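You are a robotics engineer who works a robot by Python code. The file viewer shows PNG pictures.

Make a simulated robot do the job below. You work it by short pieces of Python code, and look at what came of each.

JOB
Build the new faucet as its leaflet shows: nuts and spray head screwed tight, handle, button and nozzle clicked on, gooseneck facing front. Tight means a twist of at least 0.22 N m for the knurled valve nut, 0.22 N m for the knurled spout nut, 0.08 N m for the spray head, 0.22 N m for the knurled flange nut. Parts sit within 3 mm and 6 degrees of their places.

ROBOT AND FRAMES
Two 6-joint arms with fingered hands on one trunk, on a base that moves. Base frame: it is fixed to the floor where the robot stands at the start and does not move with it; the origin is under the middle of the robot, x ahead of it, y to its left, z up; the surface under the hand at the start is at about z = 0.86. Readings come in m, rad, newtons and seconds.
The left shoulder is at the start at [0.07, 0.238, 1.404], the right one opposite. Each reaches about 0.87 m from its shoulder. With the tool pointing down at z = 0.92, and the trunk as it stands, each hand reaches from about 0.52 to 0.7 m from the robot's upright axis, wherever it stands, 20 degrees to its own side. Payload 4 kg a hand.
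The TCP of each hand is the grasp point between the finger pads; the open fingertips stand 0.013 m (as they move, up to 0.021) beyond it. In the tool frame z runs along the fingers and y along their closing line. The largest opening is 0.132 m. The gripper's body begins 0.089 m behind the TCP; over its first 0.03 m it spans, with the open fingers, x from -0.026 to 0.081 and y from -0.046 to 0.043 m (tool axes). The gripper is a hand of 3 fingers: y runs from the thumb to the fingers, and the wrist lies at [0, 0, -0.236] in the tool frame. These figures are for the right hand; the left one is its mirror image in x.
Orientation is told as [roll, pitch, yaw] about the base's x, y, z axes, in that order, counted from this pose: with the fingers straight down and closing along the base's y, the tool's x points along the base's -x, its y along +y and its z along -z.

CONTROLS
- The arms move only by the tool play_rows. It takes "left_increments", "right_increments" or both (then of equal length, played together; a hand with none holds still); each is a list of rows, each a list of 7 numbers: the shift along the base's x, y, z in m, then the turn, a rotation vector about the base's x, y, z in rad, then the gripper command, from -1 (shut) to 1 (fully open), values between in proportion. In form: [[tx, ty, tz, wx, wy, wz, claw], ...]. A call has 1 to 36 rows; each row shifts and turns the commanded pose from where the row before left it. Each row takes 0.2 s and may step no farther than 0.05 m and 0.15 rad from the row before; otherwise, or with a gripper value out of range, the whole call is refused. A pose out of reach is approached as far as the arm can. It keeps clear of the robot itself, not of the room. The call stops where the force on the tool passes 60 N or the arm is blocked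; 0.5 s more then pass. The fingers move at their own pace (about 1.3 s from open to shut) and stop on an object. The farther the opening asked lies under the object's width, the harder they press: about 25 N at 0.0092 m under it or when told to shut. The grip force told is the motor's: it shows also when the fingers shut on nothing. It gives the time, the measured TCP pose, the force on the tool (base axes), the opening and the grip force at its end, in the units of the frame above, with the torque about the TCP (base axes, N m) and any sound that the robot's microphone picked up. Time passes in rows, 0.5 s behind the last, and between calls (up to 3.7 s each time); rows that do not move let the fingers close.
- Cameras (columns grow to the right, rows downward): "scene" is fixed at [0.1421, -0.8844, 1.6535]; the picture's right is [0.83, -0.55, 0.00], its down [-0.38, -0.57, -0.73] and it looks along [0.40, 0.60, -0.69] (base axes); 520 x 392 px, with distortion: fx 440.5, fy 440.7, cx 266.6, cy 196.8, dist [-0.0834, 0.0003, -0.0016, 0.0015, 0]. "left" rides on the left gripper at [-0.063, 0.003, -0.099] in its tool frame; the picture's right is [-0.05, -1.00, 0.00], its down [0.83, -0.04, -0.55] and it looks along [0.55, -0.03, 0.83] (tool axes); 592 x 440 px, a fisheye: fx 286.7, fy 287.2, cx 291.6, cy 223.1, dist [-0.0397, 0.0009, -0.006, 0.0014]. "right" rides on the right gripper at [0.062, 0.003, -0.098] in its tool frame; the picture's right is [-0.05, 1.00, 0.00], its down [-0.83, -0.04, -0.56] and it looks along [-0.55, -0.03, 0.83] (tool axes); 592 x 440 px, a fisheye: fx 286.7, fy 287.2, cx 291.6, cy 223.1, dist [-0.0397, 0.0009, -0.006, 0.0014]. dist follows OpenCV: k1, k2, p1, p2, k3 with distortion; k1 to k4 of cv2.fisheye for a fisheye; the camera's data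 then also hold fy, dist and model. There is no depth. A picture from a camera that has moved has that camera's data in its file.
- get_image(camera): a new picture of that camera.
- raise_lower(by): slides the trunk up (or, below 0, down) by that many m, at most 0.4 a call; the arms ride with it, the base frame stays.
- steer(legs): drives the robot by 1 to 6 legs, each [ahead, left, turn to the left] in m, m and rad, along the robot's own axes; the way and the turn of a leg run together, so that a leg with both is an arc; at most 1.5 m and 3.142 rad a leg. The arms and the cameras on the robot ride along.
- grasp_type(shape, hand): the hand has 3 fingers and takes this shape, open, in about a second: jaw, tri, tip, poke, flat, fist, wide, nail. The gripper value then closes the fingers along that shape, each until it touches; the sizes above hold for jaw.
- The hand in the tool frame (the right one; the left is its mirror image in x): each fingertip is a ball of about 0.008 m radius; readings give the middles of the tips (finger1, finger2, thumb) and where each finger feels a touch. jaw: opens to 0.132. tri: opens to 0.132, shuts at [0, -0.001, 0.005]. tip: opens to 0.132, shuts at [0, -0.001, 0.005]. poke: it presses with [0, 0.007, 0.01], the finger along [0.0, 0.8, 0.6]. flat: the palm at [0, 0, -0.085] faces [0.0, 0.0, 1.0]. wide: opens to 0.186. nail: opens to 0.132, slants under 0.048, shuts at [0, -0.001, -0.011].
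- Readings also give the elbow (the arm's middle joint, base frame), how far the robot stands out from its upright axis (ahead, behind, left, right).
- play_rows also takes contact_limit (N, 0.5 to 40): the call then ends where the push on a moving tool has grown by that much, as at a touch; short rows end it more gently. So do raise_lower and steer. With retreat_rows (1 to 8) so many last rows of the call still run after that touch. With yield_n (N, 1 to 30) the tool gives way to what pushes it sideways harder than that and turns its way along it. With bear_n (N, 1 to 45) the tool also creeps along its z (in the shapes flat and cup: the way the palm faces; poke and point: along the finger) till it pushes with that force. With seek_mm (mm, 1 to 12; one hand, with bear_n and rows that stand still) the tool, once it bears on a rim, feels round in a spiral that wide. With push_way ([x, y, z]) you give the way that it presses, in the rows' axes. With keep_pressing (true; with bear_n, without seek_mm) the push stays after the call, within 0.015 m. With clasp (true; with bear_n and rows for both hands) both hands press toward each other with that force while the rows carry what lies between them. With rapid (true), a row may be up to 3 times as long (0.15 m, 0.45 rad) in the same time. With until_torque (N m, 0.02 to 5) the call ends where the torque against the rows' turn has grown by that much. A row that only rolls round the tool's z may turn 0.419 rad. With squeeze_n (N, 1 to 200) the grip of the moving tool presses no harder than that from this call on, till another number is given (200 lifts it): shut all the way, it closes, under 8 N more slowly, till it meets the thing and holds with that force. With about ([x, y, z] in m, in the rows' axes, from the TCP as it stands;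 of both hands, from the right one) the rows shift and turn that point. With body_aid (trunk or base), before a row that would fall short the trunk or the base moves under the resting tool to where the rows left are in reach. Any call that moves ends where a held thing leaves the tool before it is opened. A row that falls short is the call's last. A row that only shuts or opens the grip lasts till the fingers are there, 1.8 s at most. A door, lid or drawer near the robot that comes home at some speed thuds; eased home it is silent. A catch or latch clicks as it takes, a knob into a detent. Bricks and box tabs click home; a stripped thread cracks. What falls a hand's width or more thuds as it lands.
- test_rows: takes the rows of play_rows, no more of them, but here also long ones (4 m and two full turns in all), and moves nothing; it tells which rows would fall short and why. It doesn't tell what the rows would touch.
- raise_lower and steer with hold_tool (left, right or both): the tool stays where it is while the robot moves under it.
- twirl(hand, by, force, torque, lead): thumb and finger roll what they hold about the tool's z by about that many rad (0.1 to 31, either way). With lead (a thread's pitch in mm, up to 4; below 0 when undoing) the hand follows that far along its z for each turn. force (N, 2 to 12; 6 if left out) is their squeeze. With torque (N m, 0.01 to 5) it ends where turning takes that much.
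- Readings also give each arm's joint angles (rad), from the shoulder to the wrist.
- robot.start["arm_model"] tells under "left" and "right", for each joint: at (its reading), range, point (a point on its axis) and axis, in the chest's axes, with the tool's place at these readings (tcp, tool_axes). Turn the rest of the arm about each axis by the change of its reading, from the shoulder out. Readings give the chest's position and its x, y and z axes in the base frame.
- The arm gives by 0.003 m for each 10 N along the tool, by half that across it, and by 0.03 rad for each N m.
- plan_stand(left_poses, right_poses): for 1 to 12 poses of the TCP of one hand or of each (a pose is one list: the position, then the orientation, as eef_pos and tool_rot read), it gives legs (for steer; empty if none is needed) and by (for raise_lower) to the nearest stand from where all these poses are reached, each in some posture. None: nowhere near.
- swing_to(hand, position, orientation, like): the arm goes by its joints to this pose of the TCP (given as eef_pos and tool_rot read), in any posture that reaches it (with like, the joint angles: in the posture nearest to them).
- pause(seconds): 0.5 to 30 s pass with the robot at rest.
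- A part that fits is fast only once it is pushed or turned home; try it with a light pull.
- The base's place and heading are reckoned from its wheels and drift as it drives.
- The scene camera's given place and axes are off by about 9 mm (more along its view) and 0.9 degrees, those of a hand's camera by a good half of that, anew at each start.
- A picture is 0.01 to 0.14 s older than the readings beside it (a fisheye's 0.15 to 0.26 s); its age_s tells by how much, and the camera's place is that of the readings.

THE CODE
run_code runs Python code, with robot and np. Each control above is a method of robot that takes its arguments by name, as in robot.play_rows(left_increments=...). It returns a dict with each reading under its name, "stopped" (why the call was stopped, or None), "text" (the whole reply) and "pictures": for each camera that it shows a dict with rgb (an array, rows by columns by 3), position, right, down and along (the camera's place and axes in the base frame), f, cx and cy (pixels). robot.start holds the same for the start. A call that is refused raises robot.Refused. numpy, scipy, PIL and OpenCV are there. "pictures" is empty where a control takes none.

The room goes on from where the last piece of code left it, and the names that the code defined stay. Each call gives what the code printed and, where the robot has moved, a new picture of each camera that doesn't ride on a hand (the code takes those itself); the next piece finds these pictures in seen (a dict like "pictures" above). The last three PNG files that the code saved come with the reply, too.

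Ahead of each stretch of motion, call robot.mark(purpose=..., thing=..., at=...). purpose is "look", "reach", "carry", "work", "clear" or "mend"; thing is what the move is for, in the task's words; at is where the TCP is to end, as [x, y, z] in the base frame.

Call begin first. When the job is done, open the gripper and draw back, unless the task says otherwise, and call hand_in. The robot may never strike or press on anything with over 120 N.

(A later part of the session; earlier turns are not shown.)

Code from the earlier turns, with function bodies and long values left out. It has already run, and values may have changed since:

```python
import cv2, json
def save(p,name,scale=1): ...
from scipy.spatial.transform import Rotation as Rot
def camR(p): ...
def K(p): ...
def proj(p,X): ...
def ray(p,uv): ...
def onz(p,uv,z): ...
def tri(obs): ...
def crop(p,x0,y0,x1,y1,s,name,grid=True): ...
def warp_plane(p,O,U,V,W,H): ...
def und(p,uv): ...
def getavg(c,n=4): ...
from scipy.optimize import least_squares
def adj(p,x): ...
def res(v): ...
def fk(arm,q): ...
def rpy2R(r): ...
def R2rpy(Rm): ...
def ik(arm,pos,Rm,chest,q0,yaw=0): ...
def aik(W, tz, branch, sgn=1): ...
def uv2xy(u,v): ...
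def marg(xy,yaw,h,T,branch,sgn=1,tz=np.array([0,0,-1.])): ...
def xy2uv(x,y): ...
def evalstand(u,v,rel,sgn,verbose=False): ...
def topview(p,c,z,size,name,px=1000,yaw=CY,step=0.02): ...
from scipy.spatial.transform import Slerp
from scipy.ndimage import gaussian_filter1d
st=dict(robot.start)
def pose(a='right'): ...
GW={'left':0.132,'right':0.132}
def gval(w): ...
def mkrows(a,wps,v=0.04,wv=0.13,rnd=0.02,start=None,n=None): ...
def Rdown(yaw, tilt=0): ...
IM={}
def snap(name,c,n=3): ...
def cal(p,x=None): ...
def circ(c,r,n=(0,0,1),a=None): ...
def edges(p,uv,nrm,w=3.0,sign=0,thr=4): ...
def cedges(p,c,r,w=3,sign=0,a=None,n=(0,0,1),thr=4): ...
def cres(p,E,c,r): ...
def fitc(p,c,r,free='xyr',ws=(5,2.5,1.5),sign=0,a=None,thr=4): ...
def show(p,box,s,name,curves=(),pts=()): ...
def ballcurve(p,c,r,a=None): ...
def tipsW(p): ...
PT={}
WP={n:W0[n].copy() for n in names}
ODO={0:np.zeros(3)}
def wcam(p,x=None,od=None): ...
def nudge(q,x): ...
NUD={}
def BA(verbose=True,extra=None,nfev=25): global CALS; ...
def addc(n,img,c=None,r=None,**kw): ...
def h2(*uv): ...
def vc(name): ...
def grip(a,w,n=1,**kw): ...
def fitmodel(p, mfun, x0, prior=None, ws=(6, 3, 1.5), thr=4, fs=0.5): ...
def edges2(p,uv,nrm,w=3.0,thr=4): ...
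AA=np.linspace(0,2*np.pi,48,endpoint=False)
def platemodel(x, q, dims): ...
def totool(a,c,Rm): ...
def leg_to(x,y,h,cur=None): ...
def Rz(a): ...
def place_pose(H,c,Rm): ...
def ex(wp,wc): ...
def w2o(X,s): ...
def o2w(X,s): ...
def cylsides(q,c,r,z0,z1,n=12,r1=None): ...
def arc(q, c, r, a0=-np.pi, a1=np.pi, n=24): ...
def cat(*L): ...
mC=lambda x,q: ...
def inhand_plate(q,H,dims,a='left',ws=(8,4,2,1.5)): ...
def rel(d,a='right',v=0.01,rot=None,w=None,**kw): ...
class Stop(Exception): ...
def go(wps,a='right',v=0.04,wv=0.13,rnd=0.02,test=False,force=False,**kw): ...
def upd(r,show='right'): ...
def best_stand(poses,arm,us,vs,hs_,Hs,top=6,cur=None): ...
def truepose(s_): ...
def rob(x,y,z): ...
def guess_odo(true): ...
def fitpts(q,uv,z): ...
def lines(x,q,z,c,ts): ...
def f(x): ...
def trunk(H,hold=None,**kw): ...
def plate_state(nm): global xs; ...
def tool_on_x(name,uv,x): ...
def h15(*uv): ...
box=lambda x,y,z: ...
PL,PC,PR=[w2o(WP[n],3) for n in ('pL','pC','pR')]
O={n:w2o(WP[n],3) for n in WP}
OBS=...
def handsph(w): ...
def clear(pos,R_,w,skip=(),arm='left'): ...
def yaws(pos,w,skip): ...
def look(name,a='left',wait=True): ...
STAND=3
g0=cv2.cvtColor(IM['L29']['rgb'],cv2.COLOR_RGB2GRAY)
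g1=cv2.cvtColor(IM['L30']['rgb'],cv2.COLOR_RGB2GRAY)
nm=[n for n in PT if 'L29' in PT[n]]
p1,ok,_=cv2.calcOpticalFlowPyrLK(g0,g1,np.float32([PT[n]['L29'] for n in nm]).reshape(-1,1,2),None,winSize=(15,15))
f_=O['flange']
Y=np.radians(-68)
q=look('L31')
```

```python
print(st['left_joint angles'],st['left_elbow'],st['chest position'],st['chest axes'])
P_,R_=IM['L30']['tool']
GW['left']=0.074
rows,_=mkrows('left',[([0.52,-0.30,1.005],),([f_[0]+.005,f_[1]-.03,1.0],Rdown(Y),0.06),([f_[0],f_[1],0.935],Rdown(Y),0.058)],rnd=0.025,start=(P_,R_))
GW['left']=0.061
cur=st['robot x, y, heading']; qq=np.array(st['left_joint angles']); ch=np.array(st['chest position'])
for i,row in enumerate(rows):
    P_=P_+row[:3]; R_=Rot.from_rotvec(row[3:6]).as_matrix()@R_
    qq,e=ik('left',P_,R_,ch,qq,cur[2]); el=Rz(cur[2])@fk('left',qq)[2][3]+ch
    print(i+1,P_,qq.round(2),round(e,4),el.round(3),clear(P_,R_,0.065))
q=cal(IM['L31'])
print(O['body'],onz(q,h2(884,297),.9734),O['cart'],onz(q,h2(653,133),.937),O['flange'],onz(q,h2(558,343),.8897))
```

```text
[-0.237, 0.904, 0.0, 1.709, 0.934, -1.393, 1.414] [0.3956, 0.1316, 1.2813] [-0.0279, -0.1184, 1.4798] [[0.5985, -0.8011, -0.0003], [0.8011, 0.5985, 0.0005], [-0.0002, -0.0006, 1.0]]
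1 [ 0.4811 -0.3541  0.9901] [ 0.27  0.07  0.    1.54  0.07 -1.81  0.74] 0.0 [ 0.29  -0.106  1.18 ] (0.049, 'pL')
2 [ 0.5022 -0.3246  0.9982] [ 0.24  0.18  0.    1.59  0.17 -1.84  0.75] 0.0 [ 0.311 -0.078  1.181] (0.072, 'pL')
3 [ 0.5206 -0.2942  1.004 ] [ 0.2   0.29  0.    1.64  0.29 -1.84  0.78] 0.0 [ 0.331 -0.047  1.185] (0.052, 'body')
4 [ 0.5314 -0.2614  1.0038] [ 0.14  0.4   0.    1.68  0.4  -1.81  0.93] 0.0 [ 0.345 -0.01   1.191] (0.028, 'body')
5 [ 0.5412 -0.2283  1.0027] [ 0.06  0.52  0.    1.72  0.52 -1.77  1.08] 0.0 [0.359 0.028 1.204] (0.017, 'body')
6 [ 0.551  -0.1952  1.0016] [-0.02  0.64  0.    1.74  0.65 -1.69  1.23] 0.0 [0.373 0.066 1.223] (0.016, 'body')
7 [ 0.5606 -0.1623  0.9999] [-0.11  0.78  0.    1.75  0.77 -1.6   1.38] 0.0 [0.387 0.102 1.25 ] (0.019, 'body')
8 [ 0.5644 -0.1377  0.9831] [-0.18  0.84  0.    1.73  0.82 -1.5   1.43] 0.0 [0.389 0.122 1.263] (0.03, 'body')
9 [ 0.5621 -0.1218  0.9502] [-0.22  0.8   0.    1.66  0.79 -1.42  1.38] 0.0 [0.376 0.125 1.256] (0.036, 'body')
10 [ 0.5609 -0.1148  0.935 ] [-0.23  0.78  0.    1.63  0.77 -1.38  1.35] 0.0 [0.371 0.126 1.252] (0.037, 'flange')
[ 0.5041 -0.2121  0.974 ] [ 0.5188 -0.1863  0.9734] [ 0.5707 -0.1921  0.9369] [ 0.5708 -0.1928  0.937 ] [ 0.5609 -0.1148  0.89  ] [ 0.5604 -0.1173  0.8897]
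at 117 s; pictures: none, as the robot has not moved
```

```python
def mkrows(a,wps,v=0.04,wv=0.13,rnd=0.02,start=None,n=None):
    p0,R0_=start or pose(a); ps=[p0];Rs=[R0_];ws=[GW[a]]
    for w in wps:
        ps.append(np.array(w[0],float) if w[0] is not None else ps[-1]); Rs.append(w[1] if len(w)>1 and w[1] is not None else Rs[-1]); ws.append(w[2] if len(w)>2 and w[2] is not None else ws[-1])
    ps=np.array(ps); rs=Rot.from_matrix(np.array(Rs))
    seg=[max(np.linalg.norm(ps[i+1]-ps[i])/v,(rs[i+1]*rs[i].inv()).magnitude()/wv,1e-3) for i in range(len(ps)-1)]
    t=np.r_[0,np.cumsum(seg)]; L=t[-1]
    tt=np.linspace(0,L,400); Pd=np.stack([np.interp(tt,t,ps[:,k]) for k in range(3)],1)
    if len(ps)>2 and rnd>0:
        sg=rnd/v/L*400*0.6; pad=min(398,int(4*sg)+1)
        E=np.r_[2*Pd[0]-Pd[pad:0:-1],Pd,2*Pd[-1]-Pd[-2:-pad-2:-1]]; Pd=gaussian_filter1d(E,sg,axis=0)[pad:-pad]
    N=n or max(1,int(np.ceil(L+1.0)) if L>1 else 1+(L>0.3))
    wt=np.ones(N)
    if N>2: wt[0]=0.55;wt[-1]=0.45
    s=np.cumsum(wt)/wt.sum()*L; s[-1]=L
    sl=Slerp(t,rs); rows=[];pp=p0;rp=rs[0]; mkrows.path=[]
    for si in s:
        p=np.array([np.interp(si,tt,Pd[:,k]) for k in range(3)]); r=sl(min(si,L)); w=ws[min(len(ws)-1,max(1,int(np.searchsorted(t,si-1e-9))))]
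        rows.append(list(p-pp)+list((r*rp.inv()).as_rotvec())+[gval(w)]); pp=p;rp=r; mkrows.path.append((p,r.as_matrix(),w))
    return [[float(x) for x in r] for r in rows],ws[-1]
def pathclear(wps,a='left',skip=(),**kw):
    mkrows(a,wps,**kw); print([(round(float(p[2]),3),)+clear(p,R_,w,skip,a) for p,R_,w in mkrows.path])
O['body']=np.array([0.5188,-0.1863,.9734]); OBS['body']=[np.r_[O['body'][:2],.026,.93],np.r_[O['body'][:2],.021,.974]]
yaws(np.r_[O['flange'][:2],.884],.056,['flange'])
fl,E,e=fitc(q,[.5604,-.117,.8897],.0165); print(fl,e,fitc(q,fl[:3],.012)[::2])
```

```text
{-180: (0.0, 'body'), -165: (0.005, 'cart'), -150: (0.002, 'body'), -135: (-0.007, 'body'), -120: (-0.008, 'body'), -105: (-0.005, 'body'), -90: (0.008, 'body'), -75: (0.019, 'body'), -60: (0.006, 'body'), -45: (-0.005, 'body'), -30: (-0.009, 'body'), -15: (-0.004, 'body'), 0: (0.003, 'cart'), 15: (0.004, 'cart'), 30: (0.01, 'cart')}
[ 0.5604 -0.1167  0.8897  0.017 ] (72, 0.19) (array([ 0.5604, -0.1166,  0.8897,  0.0124]), (72, 0.15))
at 117 s; pictures: none, as the robot has not moved
```

```python
Y=np.radians(-75)
robot.mark(purpose='reach',thing='flange',at=[fl[0],fl[1],0.884])
r=go([([fl[0],fl[1],0.95],Rdown(Y),0.06),([fl[0],fl[1],0.912],)],'left',v=0.025,rnd=0.01)
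q=look('L32'); 
fl,E,e=fitc(q,fl[:3],.0124,free='xyz'); print(fl,e,fitc(q,fl[:3],.017)[::2])
show(q,(200,90,400,280),4,'a.png',[circ(fl[:3],.0124),circ([fl[0],fl[1],.869],.0225),circ([fl[0],fl[1],.88],.0215)])
```

```text
l t118.6  pos [ 0.5619 -0.1163  0.9097] rpy [ 0.     0.005 -1.311] F [-0.6, -0.4, -1.0] M [-0.06, -0.01, 0.0] w 0.0592 g 0.1 chest 1.481
   stops so far : 1, the hardest at 68 N
   left_mean force : [0.12, -0.22, 0.23]
   right_mean force : [-0.11, -0.02, 0.44]
   stops so far : 1, the hardest at 68 N
[ 0.5585 -0.1167  0.8918  0.0124] (72, 0.15) (array([ 0.5584, -0.1167,  0.8918,  0.0169]), (67, 0.19))
at 119 s; pictures: scene, a.png
```

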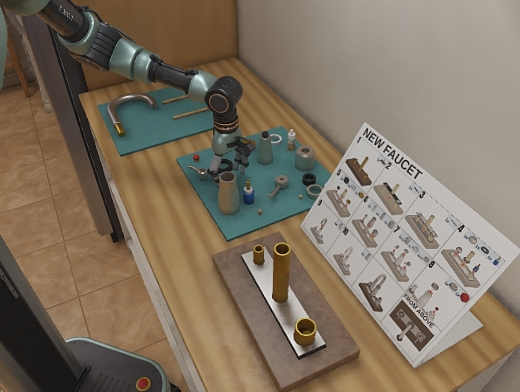

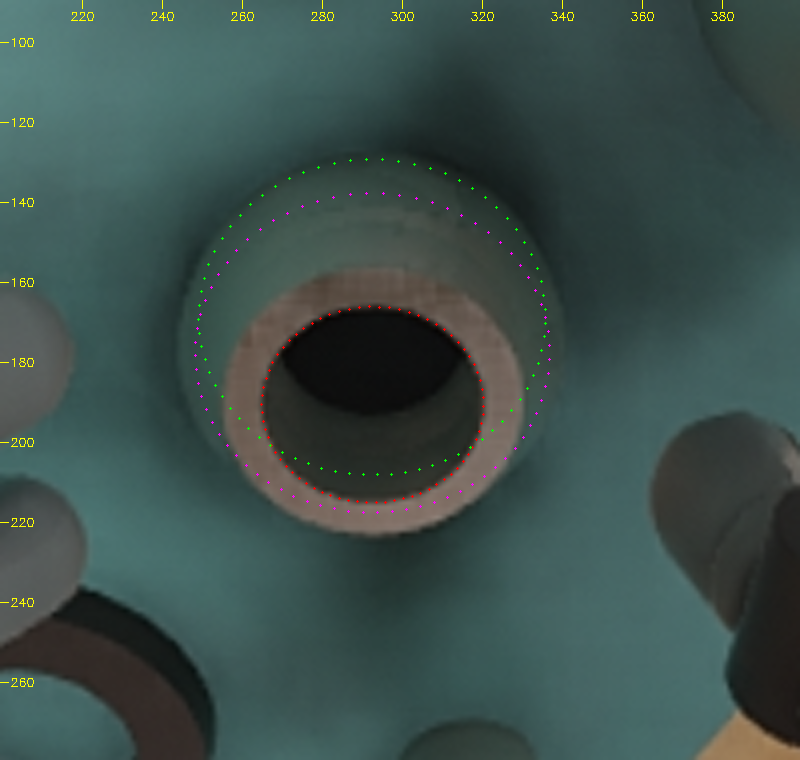

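```python
def upd(r,show='left'):
    st.update({k:v for k,v in r.items() if k not in('pictures',)})
    for a in ([show] if show in('left','right') else ['left','right'] if show else []):
        print(a[0],'t%.1f'%r['time_s'],'STOP '+r['stopped'][:110] if r['stopped'] else '','pos',np.array(r[a+'_eef_pos']),'rpy',np.array(r[a+'_tool_rot']),'F',r[a+'_wrist_force'],'M',r[a+'_moment'],'w',r[a+'_width'],'g',r[a+'_grasp_force'],'chest %.3f'%r['chest position'][2])
    other={'left':'right_','right':'left_'}.get(show,'###')
    for k in r:
        if k not in robot.start and k not in('taken','stops so far') and 'joints allow' not in k and not k.startswith('stopped in') and not k.startswith(other) and not (show is None and 'mean force' in k) and not (show is None and 'touch' in k): print('  ',k,':',r[k])
    return r
r=go([([fl[0],fl[1],0.902],),([fl[0],fl[1],0.8842],)],'left',v=0.008,rnd=0,contact_limit=3)
r=grip('left',0.0,squeeze_n=10); print(st['left_fingertips'])
robot.mark(purpose='carry',thing='flange',at=[PL[0],PL[1],0.918])
r=rel([0,0,0.03],'left',v=0.015)
q=look('L33')
P_,R_=pose('left')
fh,E,e=fitc(q,P_+R_@[0,0,-.007],.0124,free='xyz',ws=(8,4,2)); print(fh,e,R_.T@(fh[:3]-P_))
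show(q,(180,110,410,300),4,'a.png',[circ(fh[:3],.0124),circ(fh[:3],.017),circ(fh[:3]-[0,0,.022],.0237),circ(fh[:3]-[0,0,.022],.0124)])
```

```text
l t121.2  pos [ 0.5588 -0.1179  0.8853] rpy [ 0.002  0.005 -1.311] F [0.6, -0.6, -1.1] M [0.04, -0.01, 0.04] w 0.0592 g 0.1 chest 1.481
l t122.9  pos [ 0.5587 -0.118   0.8852] rpy [ 0.005  0.008 -1.31 ] F [0.6, 1.0, 1.4] M [-0.01, 0.01, 0.01] w 0.0389 g 5.2 chest 1.481
   left_mean force : [0.28, -0.1, 0.52]
   left_touch : [[-0.0106, 0.022, 0.0081], [0.0099, 0.0232, 0.0078], [0.0, -0.0227, 0.0067]]
[[-0.0126, 0.0283, 0.005], [0.0116, 0.0274, 0.005], [0.0, -0.028, 0.0041]]
l t124.2 STOP stopped in row 4 (left hand): the held thing left the tool; the commanded pose is now the measured one pos [ 0.5575 -0.1185  0.9058] rpy [ 0.003  0.008 -1.31 ] F [-0.4, -0.3, -1.0] M [-0.05, 0.01, -0.01] w 0.0196 g 0.1 chest 1.481
[ 0.5519 -0.0921  0.8662  0.0124] (3, 0.0) [ 0.0255 -0.0003  0.0386]
at 125 s; pictures: scene, a.png
```

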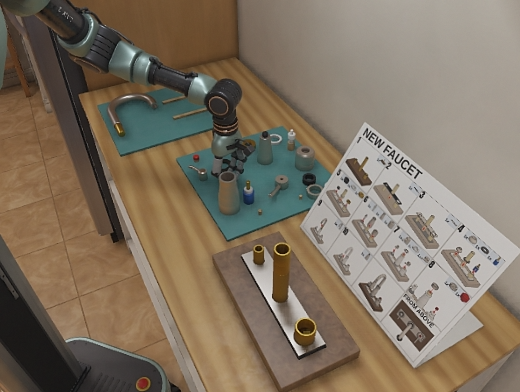

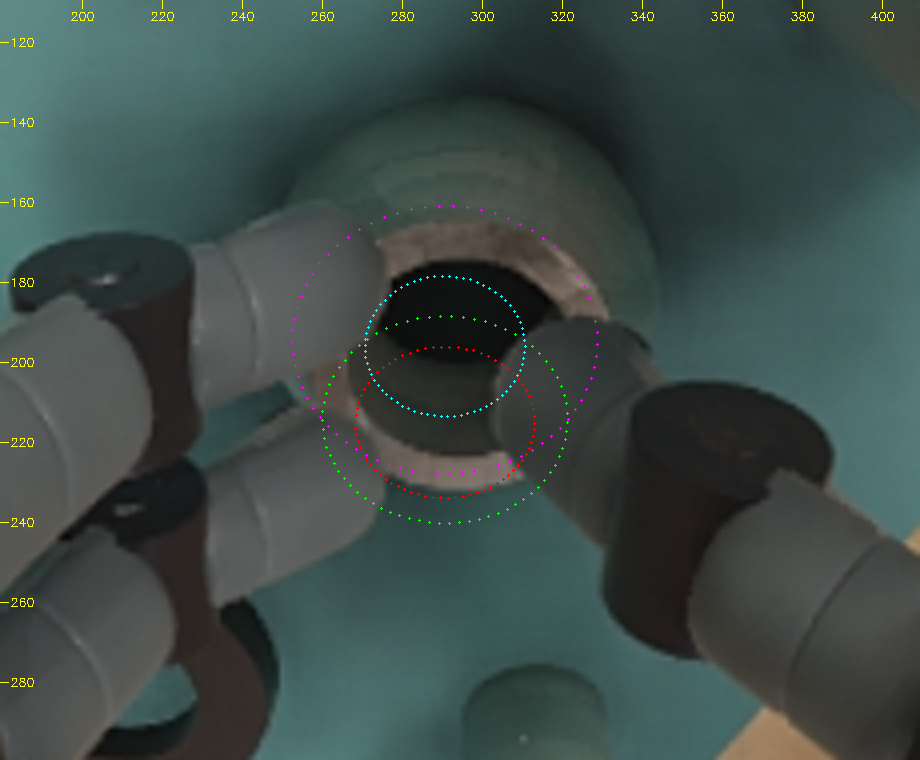

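```python
robot.mark(purpose='mend',thing='flange',at=[fl[0],fl[1],0.88])
print(clear(*pose('left'),0.132,['flange']))
r=upd(robot.grasp_type(shape='nail',hand='left')); GW['left']=0.132; print(st['left_fingertips'])
r=grip('left',0.056); print(st['left_fingertips'])
q=look('L34',wait=False); save(q,'a.png',2)
fl,E,e=fitc(q,fl[:3],.0124,free='xyz',ws=(8,4,2)); print(fl,e)
```

```text
(0.018, 'body')
l t125.7  pos [ 0.5588 -0.1171  0.9043] rpy [ 0.001  0.007 -1.311] F [-0.3, 0.5, 0.0] M [0.01, 0.01, 0.0] w 0.132 g 0.1 chest 1.482
[[-0.0128, 0.071, 0.007], [0.0123, 0.0693, 0.0081], [-0.0008, -0.0689, 0.0071]]
l t127.8  pos [ 0.5585 -0.1169  0.9046] rpy [ 0.001  0.007 -1.311] F [0.6, 0.2, 0.4] M [0.0, -0.01, -0.02] w 0.0564 g 0.0 chest 1.482
   left_mean force : [-0.02, -0.05, 0.02]
[[-0.0114, 0.0352, -0.0059], [0.0109, 0.035, -0.006], [-0.0003, -0.0371, -0.0056]]
numpy/_core/fromnumeric.py:3860: RuntimeWarning: Mean of empty slice.
  return _methods._mean(a, axis=axis, dtype=dtype,
numpy/_core/_methods.py:144: RuntimeWarning: invalid value encountered in scalar divide
  ret = ret.dtype.type(ret / rcount)
[ 0.5585 -0.1167  0.8918  0.0124] (0, nan)
at 128 s; pictures: scene, a.png
```

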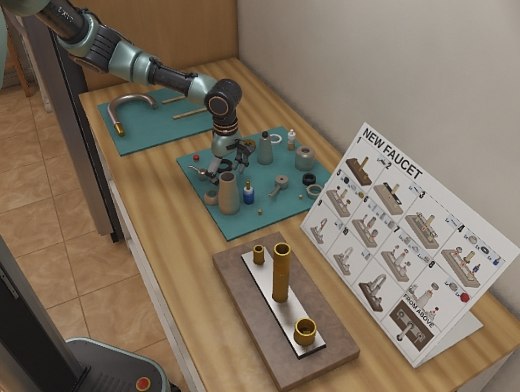

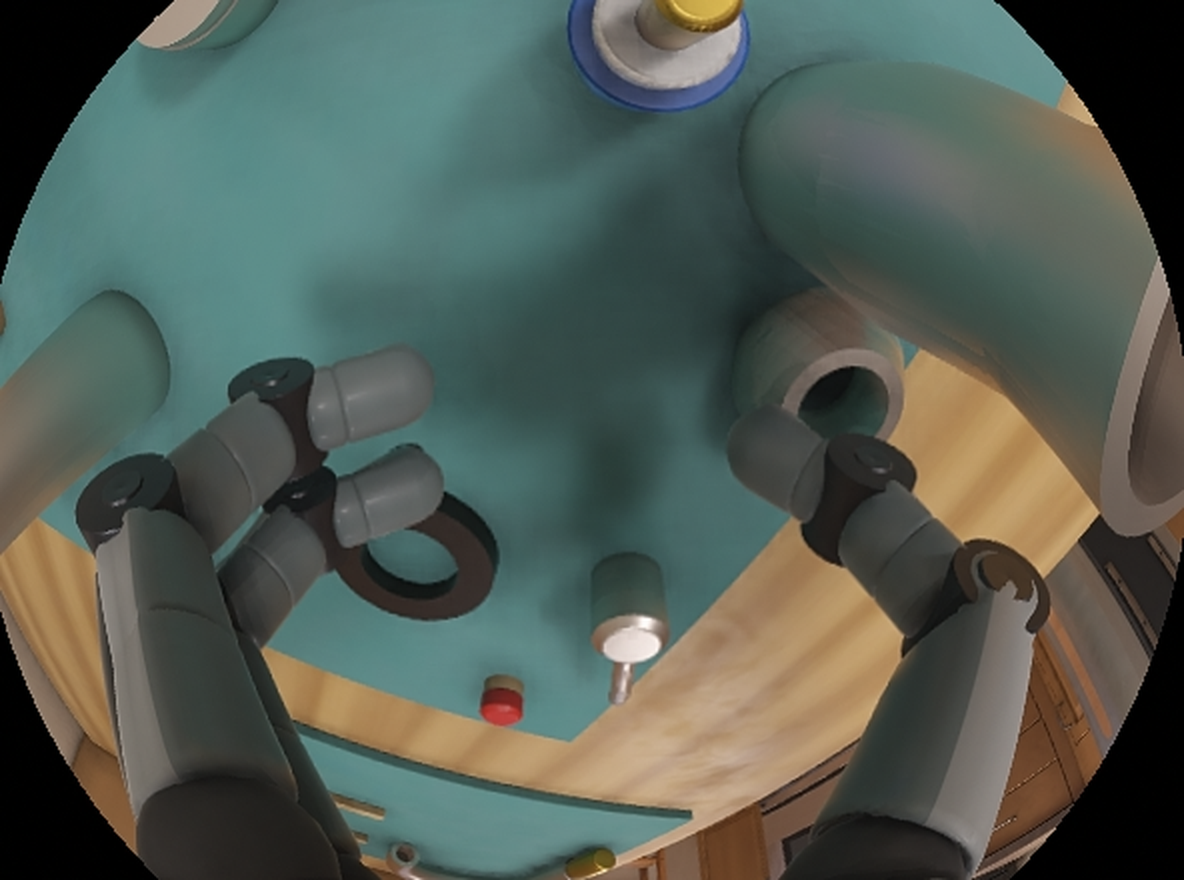

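```python
q=cal(IM['L34'])
c0_=onz(q,h2(846,402),.891); 
fl,E,e=fitc(q,c0_,.0124,free='xy',ws=(5,3,2),a=np.linspace(-2.2,1.2,40)+np.pi+.5); print(c0_,fl,e)
show(q,(355,130,465,235),9,'a.png',[circ(fl[:3],.0124),circ(fl[:3],.017),circ([*fl[:2],.869],.0237),circ([*fl[:2],.876],.0237)])
s=snap('S11','scene'); crop(s,190,160,262,220,12,'b.png')
O['flange']=fl[:3]; OBS['flange']=[np.r_[fl[:2],.024,.891]]
print({y:clear(np.r_[fl[:2],.873],Rdown(np.radians(y)),.058,['flange']) for y in range(-300,-30,10)})
```

```text
[ 0.5002 -0.1349  0.891 ] [ 0.4991 -0.1323  0.891   0.0124] (23, 0.11)
{-300: (-0.002, 'body'), -290: (0.002, 'body'), -280: (0.006, 'body'), -270: (0.01, 'body'), -260: (0.013, 'body'), -250: (0.013, 'body'), -240: (0.012, 'body'), -230: (0.007, 'body'), -220: (0.002, 'body'), -210: (-0.006, 'body'), -200: (-0.014, 'body'), -190: (-0.014, 'body'), -180: (-0.014, 'body'), -170: (-0.014, 'body'), -160: (-0.014, 'body'), -150: (-0.014, 'body'), -140: (-0.014, 'body'), -130: (-0.014, 'body'), -120: (-0.014, 'body'), -110: (-0.007, 'body'), -100: (-0.015, 'body'), -90: (-0.019, 'body'), -80: (-0.019, 'body'), -70: (-0.019, 'body'), -60: (-0.019, 'body'), -50: (-0.017, 'body'), -40: (-0.009, 'body')}
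at 128 s; pictures: a.png, b.png
```

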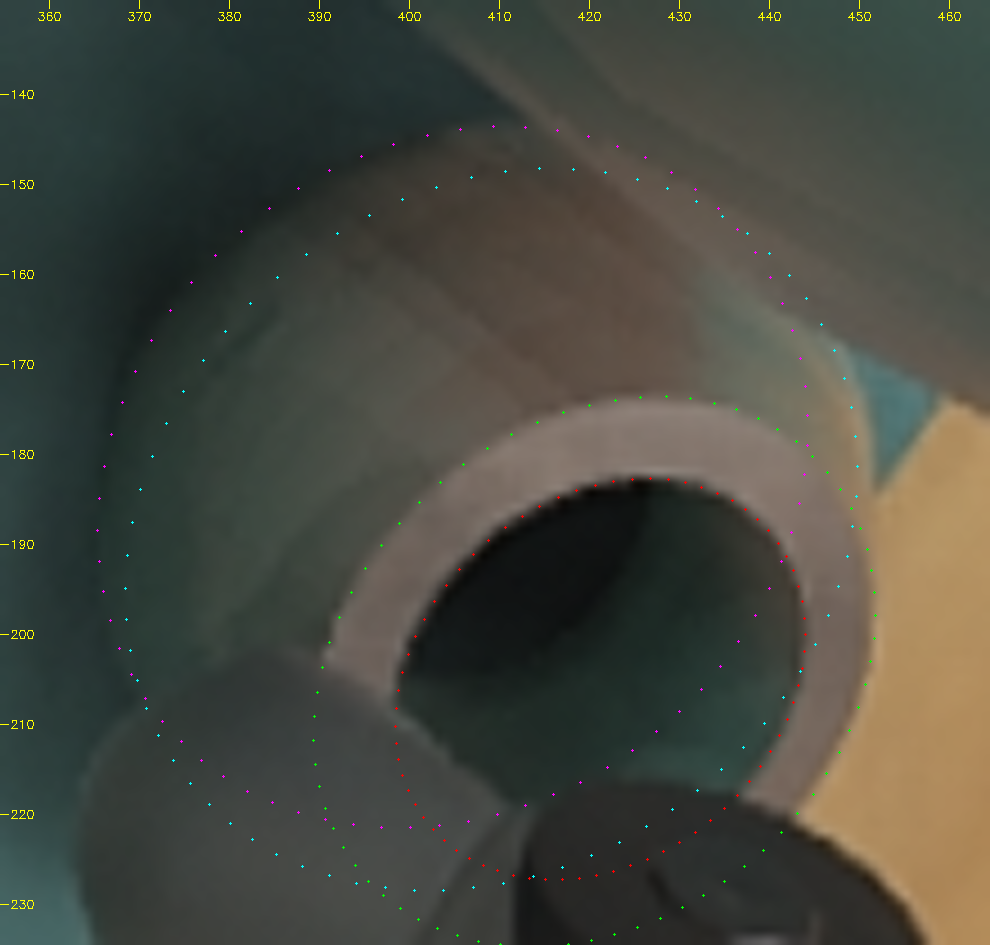

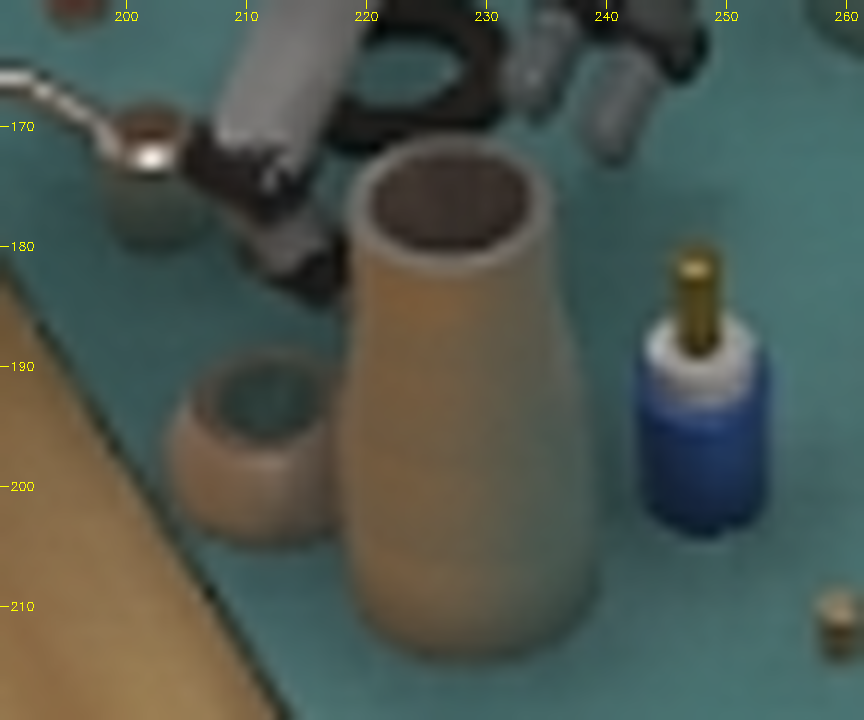

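```python
Y=np.radians(-251)
P_,R_=pose('left')
wps=[(P_+[0.005,0.005,0.06],),([0.565,-0.10,1.015],Rdown(np.radians(-110))),([0.555,-0.09,1.02],Rdown(np.radians(-190))),([0.52,-0.105,1.0],Rdown(Y),0.06),([fl[0]-.003,fl[1]+.012,0.955],Rdown(Y))]
pathclear(wps,rnd=0.015,v=0.03,wv=0.14)
go(wps,'left',rnd=0.015,v=0.03,wv=0.14,test=True)
```

```text
[(0.921, 0.018, 'flange'), (0.95, 0.028, 'body'), (0.97, 0.038, 'body'), (0.982, 0.048, 'body'), (0.993, 0.058, 'body'), (1.005, 0.069, 'body'), (1.014, 0.076, 'body'), (1.016, 0.072, 'body'), (1.016, 0.068, 'body'), (1.017, 0.064, 'body'), (1.017, 0.06, 'body'), (1.018, 0.056, 'body'), (1.018, 0.054, 'body'), (1.019, 0.052, 'body'), (1.019, 0.051, 'body'), (1.02, 0.051, 'body'), (1.02, 0.05, 'body'), (1.017, 0.048, 'body'), (1.015, 0.043, 'body'), (1.012, 0.038, 'body'), (1.01, 0.036, 'body'), (1.007, 0.035, 'body'), (1.004, 0.036, 'body'), (1.002, 0.038, 'body'), (0.991, 0.038, 'body'), (0.966, 0.037, 'body'), (0.955, 0.039, 'body')]
27 every row is in reach
left fingertips at the last pose, as now bent (base frame): [[0.459, -0.121, 0.962], [0.467, -0.144, 0.962], [0.531, -0.109, 0.962]]
at 128 s; pictures: scene
```

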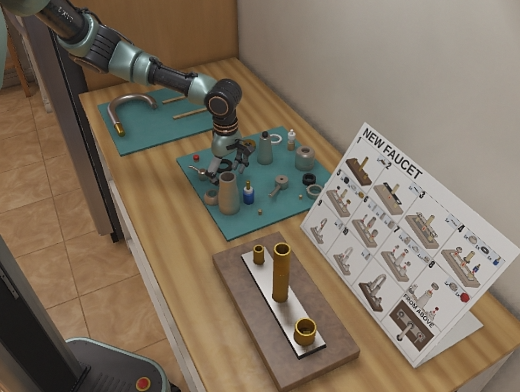

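```python
robot.mark(purpose='mend',thing='flange',at=[fl[0],fl[1],0.873])
r=go(wps+[([fl[0]-.002,fl[1]+.006,0.915],)],'left',rnd=0.015,v=0.03,wv=0.14)
q=look('L35'); print(st['left_joint angles'],st['left_fingertips'])
fl2,E,e=fitc(q,fl[:3],.0124,free='xyz',ws=(8,4,2)); print(fl2,e)
show(q,(130,60,470,400),3,'a.png',[circ(fl2[:3],.0124),circ([*fl2[:2],.869],.0237)])
```

```text
l t134.1  pos [ 0.4965 -0.1275  0.916 ] rpy [ 0.006 -0.006  1.902] F [-0.5, 0.6, -0.5] M [0.01, -0.02, 0.0] w 0.058 g 0.0 chest 1.481
[-0.337, 0.665, 0.0, 1.77, 0.637, -1.398, -1.756] [[-0.0114, 0.0377, -0.0029], [0.0123, 0.0387, -0.0028], [0.0003, -0.0393, -0.0049]]
[ 0.4972 -0.1339  0.8924  0.0124] (72, 0.14)
at 135 s; pictures: scene, a.png
```

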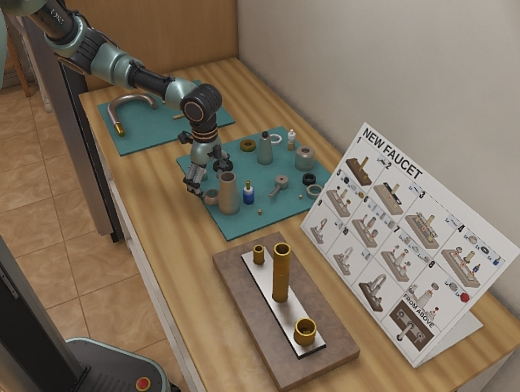

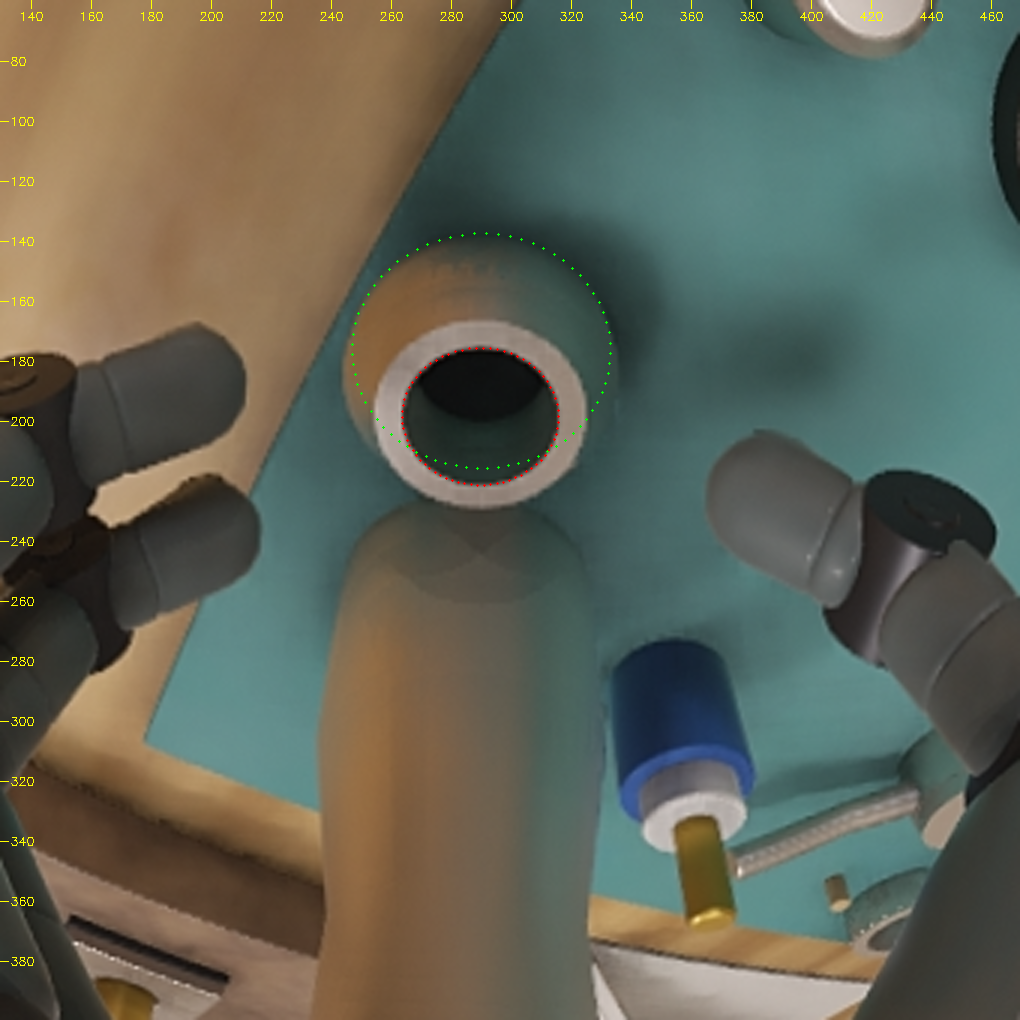

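```python
r=go([([fl2[0],fl2[1],0.895],Rdown(Y),0.050)],'left',v=0.012)
print(st['left_fingertips'])
r=rel([0,0,-0.028],'left',v=0.004,contact_limit=2.5)
print(st['left_fingertips'])
q=look('L36'); crop(q,130,60,470,330,3,'a.png')
```

```text
l t135.7  pos [ 0.4977 -0.1323  0.8963] rpy [-0.001  0.     1.903] F [0.3, -0.2, 0.2] M [0.01, -0.02, 0.02] w 0.0517 g 0.1 chest 1.481
[[-0.0117, 0.0327, -0.0072], [0.0118, 0.0321, -0.0075], [0.0003, -0.0338, -0.0072]]
l t138.3 STOP stopped in row 9 (left hand): the force on the tool changed by as much as was asked; the commanded pose now li pos [ 0.4986 -0.133   0.868 ] rpy [0.001 0.    1.903] F [-0.2, -0.4, 1.5] M [-0.02, 0.03, -0.02] w 0.0499 g 0.0 chest 1.481
   left_touch : [None, [0.0103, 0.0289, -0.0007], None]
[[-0.0121, 0.0335, -0.0083], [0.011, 0.0327, -0.0103], [-0.0003, -0.0342, -0.0113]]
at 139 s; pictures: scene, a.png
```

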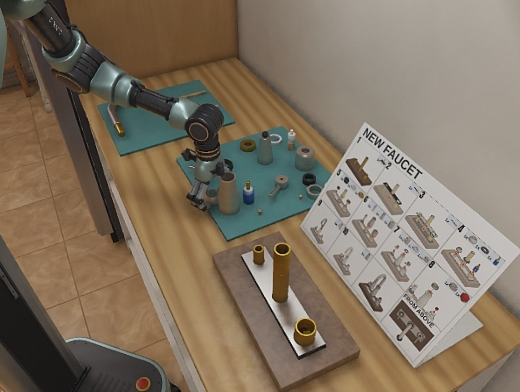

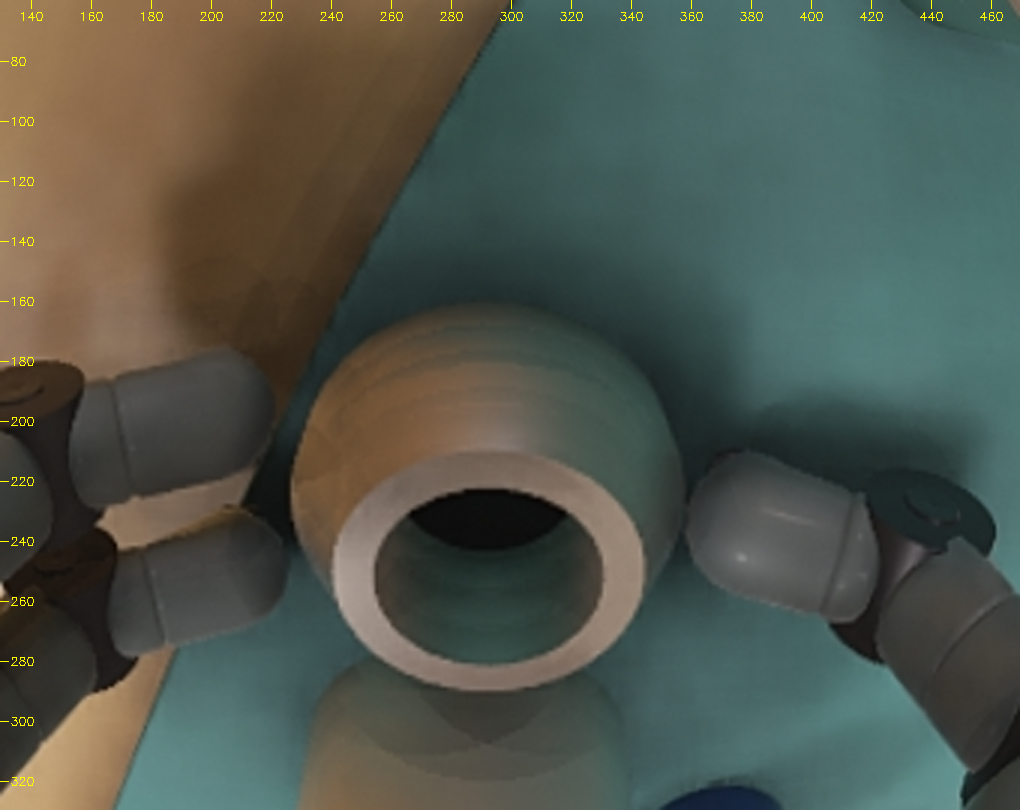

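```python
r=grip('left',0.0,squeeze_n=6,bear_n=3); print(st['left_fingertips'])
```

```text
l t140.2  pos [ 0.4987 -0.134   0.8675] rpy [0.001 0.    1.903] F [0.9, -0.3, 3.6] M [-0.02, 0.02, 0.0] w 0.0408 g 5.8 chest 1.480
   left_touch : [[-0.0089, 0.0224, -0.0112], [0.0093, 0.0233, -0.011], [0.0017, -0.0212, -0.0102]]
[[-0.0121, 0.0276, -0.0112], [0.0117, 0.029, -0.0105], [-0.0009, -0.0287, -0.0124]]
at 140 s; pictures: scene
```

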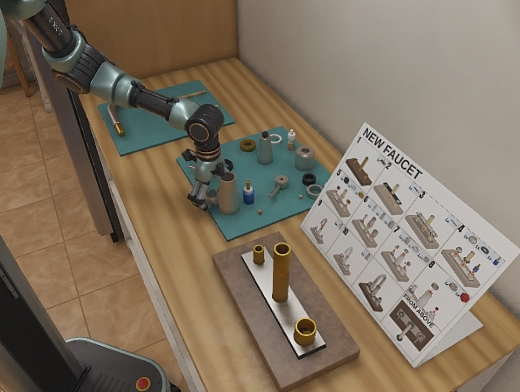

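```python
robot.mark(purpose='carry',thing='flange',at=[PL[0],PL[1],0.903])
r=rel([0,0,0.03],'left',v=0.008); print(st['left_fingertips'])
q=look('L37'); 
P_,R_=pose('left')
fh,E,e=fitc(q,P_+R_@[0,0,-.024],.0124,free='xyz',ws=(8,4,2)); print(fh,e,R_.T@(fh[:3]-P_))
show(q,(180,130,410,320),4,'a.png',[circ(fh[:3],.0124),circ(fh[:3],.017),circ(fh[:3]-[0,0,.022],.0237),circ(fh[:3]-[0,0,.022],.0124)])
```

```text
l t141.7  pos [ 0.4979 -0.1329  0.896 ] rpy [-0.001  0.     1.903] F [-0.8, -1.1, -1.9] M [0.01, 0.01, -0.03] w 0.0403 g 6.1 chest 1.480
   left_touch : [[-0.0082, 0.0224, -0.0109], [0.0092, 0.0224, -0.0102], [0.0005, -0.0221, -0.01]]
[[-0.0121, 0.0276, -0.0112], [0.0117, 0.029, -0.0105], [-0.0009, -0.0287, -0.0124]]
[ 0.4951 -0.1338  0.9205  0.0124] (72, 0.14) [ 0.0002  0.0029 -0.0245]
at 142 s; pictures: scene, a.png
```

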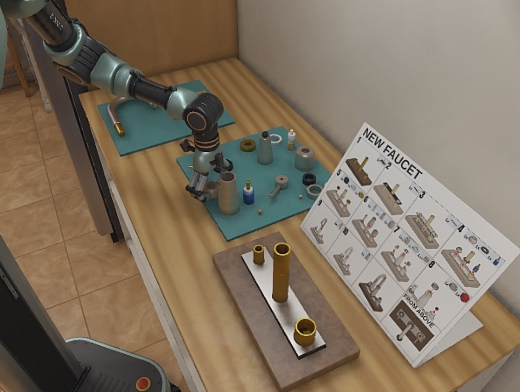

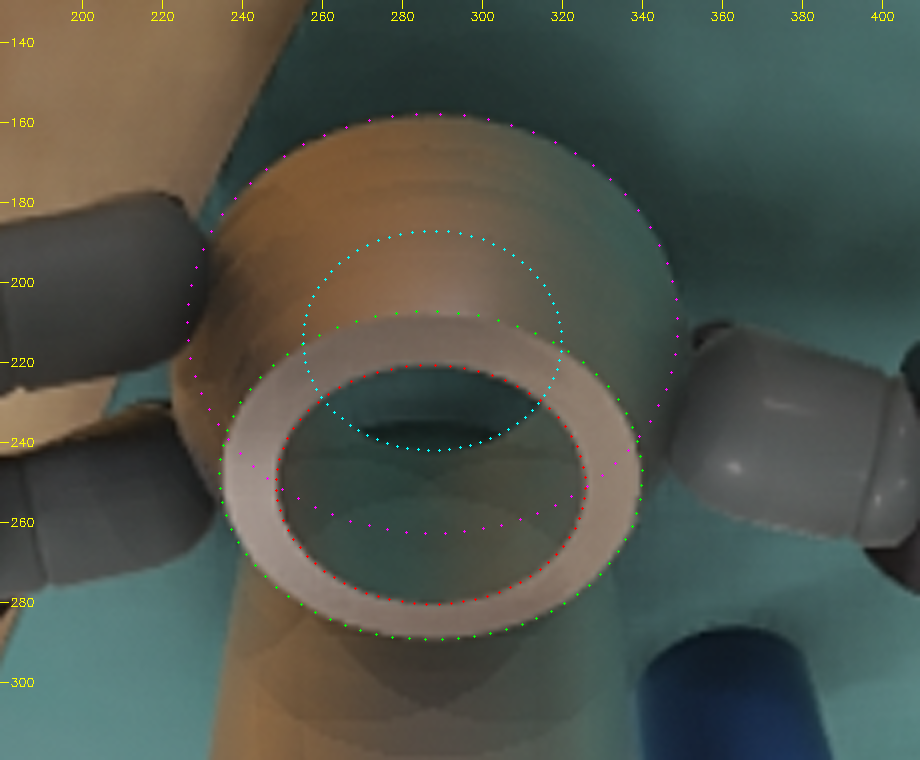

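```python
OBS.pop('flange')
Y=np.radians(-258); RY=Rdown(Y)
P_,R_=pose('left')
view=np.r_[PL[:2],0.972]+RY[:,0]*0.022
wps=[(P_+[-0.002,0.006,0.06],),(P_+[0,0.004,0.13],),([0.48,-0.27,1.025],RY),(view+[0,0.005,0.03],),(view,)]
pathclear(wps,rnd=0.02,v=0.03)
r=go(wps,'left',v=0.03,rnd=0.02)
q=look('L38'); P_,R_=pose('left')
fh,E,e=fitc(q,P_+R_@[0,.003,-.0245],.0124,free='xyz',ws=(4,2)); print(fh,e,R_.T@(fh[:3]-P_))
pl,E,e=fitc(q,PL,.008,free='xy',ws=(6,3,2),sign=1); print(pl,e,PL)
show(q,(200,40,400,310),3.5,'a.png',[circ(fh[:3],.0124),circ(pl[:3],.008),circ(pl[:3],.0117),circ([*pl[:2],.902],.0117)])
```

```text
[(0.912, 0.014, 'body'), (0.942, 0.018, 'body'), (0.971, 0.023, 'body'), (1.001, 0.029, 'body'), (1.023, 0.042, 'body'), (1.026, 0.04, 'body'), (1.026, 0.04, 'body'), (1.025, 0.043, 'body'), (1.025, 0.058, 'body'), (1.023, 0.08, 'body'), (1.019, 0.083, 'pL'), (1.014, 0.063, 'pL'), (1.009, 0.052, 'pL'), (1.003, 0.046, 'pL'), (0.985, 0.028, 'pL'), (0.972, 0.015, 'pL')]
l t146.6  pos [ 0.4666 -0.4113  0.9722] rpy [-0.002  0.001  1.78 ] F [-0.4, 0.7, -1.7] M [0.04, -0.03, 0.04] w 0.039 g 5.9 chest 1.481
   left_touch : [[-0.0082, 0.0209, -0.0079], [0.0087, 0.0218, -0.0101], [0.0038, -0.0226, -0.0044]]
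[ 0.4649 -0.4087  1.0018  0.0124] (24, 0.39) [-0.0045  0.0022 -0.0294]
[ 0.4614 -0.3922  0.9433  0.008 ] (63, 0.28) [ 0.4619 -0.3915  0.9433]
at 147 s; pictures: scene, a.png
```

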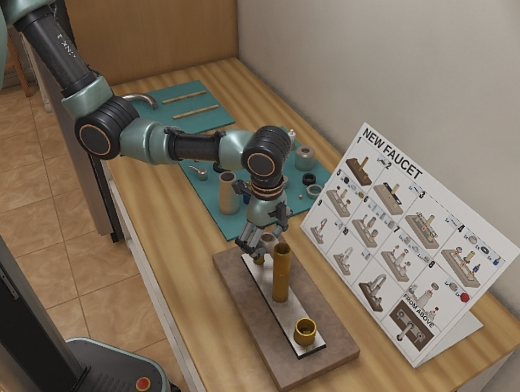

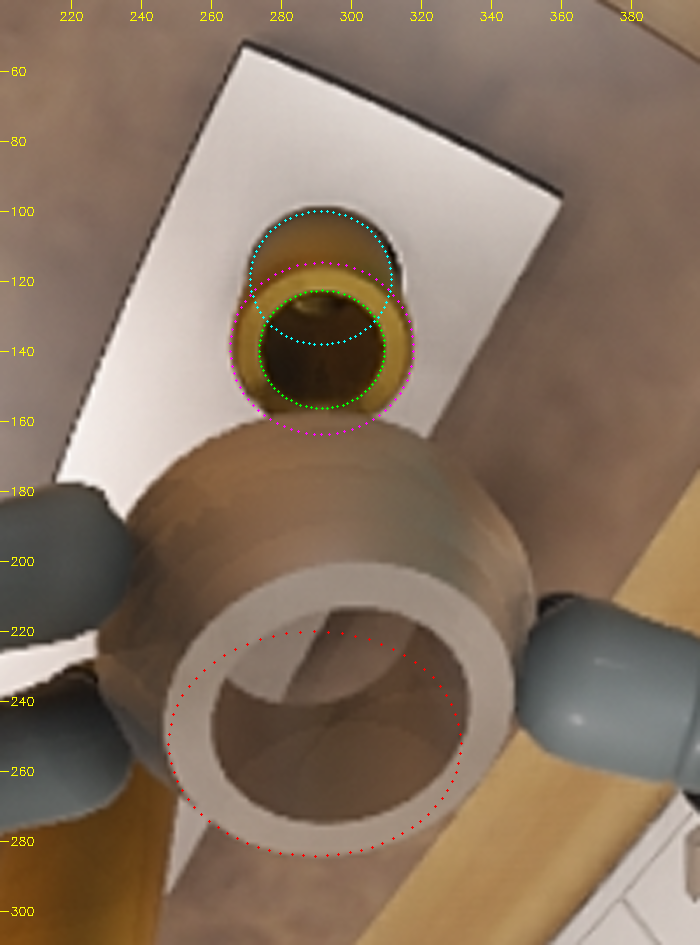

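```python
def nrm(x): n=np.array([x[3],x[4],1.]); return n/np.linalg.norm(n)
def ringmodel(x,q,rs,a=None):
    n=nrm(x); X=[];Tg=[]
    for r_ in rs:
        r_,dz=(r_ if isinstance(r_,tuple) else (r_,0))
        A_=circ(x[:3]+n*dz,r_,n,AA if a is None else a); X.append(A_); Tg.append(np.cross(n,A_-x[:3])/r_)
    return np.concatenate(X),np.concatenate(Tg)
pts=np.array([(260.3,248),(333,240),(300,212.7),(292,274.5),(275,221),(322,221),(270,268),(318,267)]); pts2=np.array([(246.5,247),(346.3,240),(303,200.3),(290,284),(266,213),(334,213)])
def f(x):
    r_=[]
    for P2,rad in((pts,.0124),(pts2,.017)):
        d=ray(q,P2); n=nrm(x); t=((x[:3]-q['position'])@n)/(d@n); r_+=list(np.linalg.norm(q['position']+d*t[:,None]-x[:3],axis=1)-rad)
    return np.array(r_)*1e3
o_=least_squares(f,np.r_[P_+R_@[0,0,-.023],0,0],x_scale=1e-3); print(o_.x,o_.fun.round(2))
xf,E,e,sd=fitmodel(q,lambda x,q:ringmodel(x,q,[.0124,.017]),o_.x,ws=(2,1.5)); print(xf,e,sd)
n=nrm(xf); bot=xf[:3]-n*0.022; print(R_.T@(bot-P_),R_.T@n)
show(q,(200,140,400,310),4,'a.png',[ringmodel(xf,q,[.0124,.017])[0],circ(bot,.0237,n),circ(bot,.0124,n)])
```

```text
[ 0.4687 -0.413   0.9913  0.1077  0.0968] [-0.03  0.02  0.36 -0.1   0.18 -0.18  0.26  0.02 -0.05  0.19  0.07 -0.07 -0.37 -0.2 ]
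[ 0.4687 -0.4122  0.9921  0.1244  0.0914] (93, 94, 0.29) [0.0001 0.0001 0.0002 0.007  0.0069]
[0.001  0.0024 0.002 ] [-0.0618 -0.141  -0.9881]
at 147 s; pictures: a.png
```

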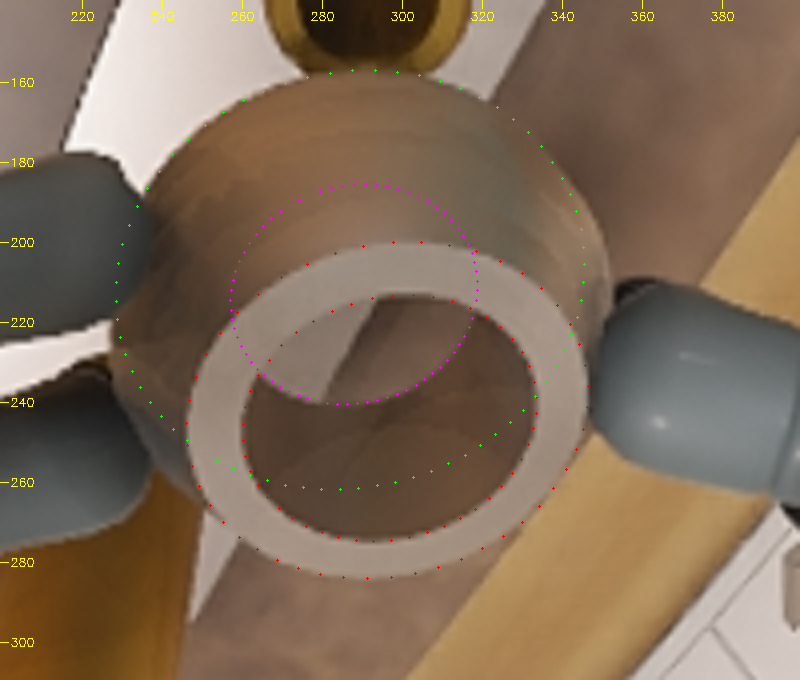

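```python
def align(part_pt,n,target,a='left',nt=(0,0,1),spin=0):
    P_,R_=pose(a); ax=np.cross(n,nt); s_=np.linalg.norm(ax); D=Rz(spin)@Rot.from_rotvec(ax/max(s_,1e-9)*np.arcsin(s_)).as_matrix()
    return np.array(target)+D@(P_-part_pt),D@R_
tp,tR=align(bot,n,np.r_[pl[:2],0.9475])
r=go([(tp+[0,0,0.008],tR),(tp,)],'left',v=0.015,rnd=0)
r=rel([0,0,-0.046],'left',v=0.005,contact_limit=3)
q=look('L39',wait=False); crop(q,200,100,400,310,3.5,'a.png')
```

```text
l t148.3  pos [ 0.4621 -0.3917  0.9489] rpy [-0.137 -0.064  1.784] F [0.1, 0.0, -1.2] M [0.01, 0.0, 0.01] w 0.0383 g 5.7 chest 1.481
   left_touch : [[-0.0077, 0.0225, -0.0063], [0.0087, 0.0219, -0.0105], [0.0027, -0.0238, -0.0038]]
l t151.3 STOP stopped in row 11 (left hand): the force on the tool changed by as much as was asked; the commanded pose now l pos [ 0.4622 -0.3895  0.9064] rpy [-0.136 -0.061  1.785] F [-0.3, -0.6, -0.3] M [-0.03, 0.0, 0.01] w 0.0384 g 6.0 chest 1.481
   left_touch : [[-0.0064, 0.0228, -0.0051], [0.0089, 0.0216, -0.01], [0.0038, -0.0226, -0.0043]]
at 151 s; pictures: scene, a.png
```

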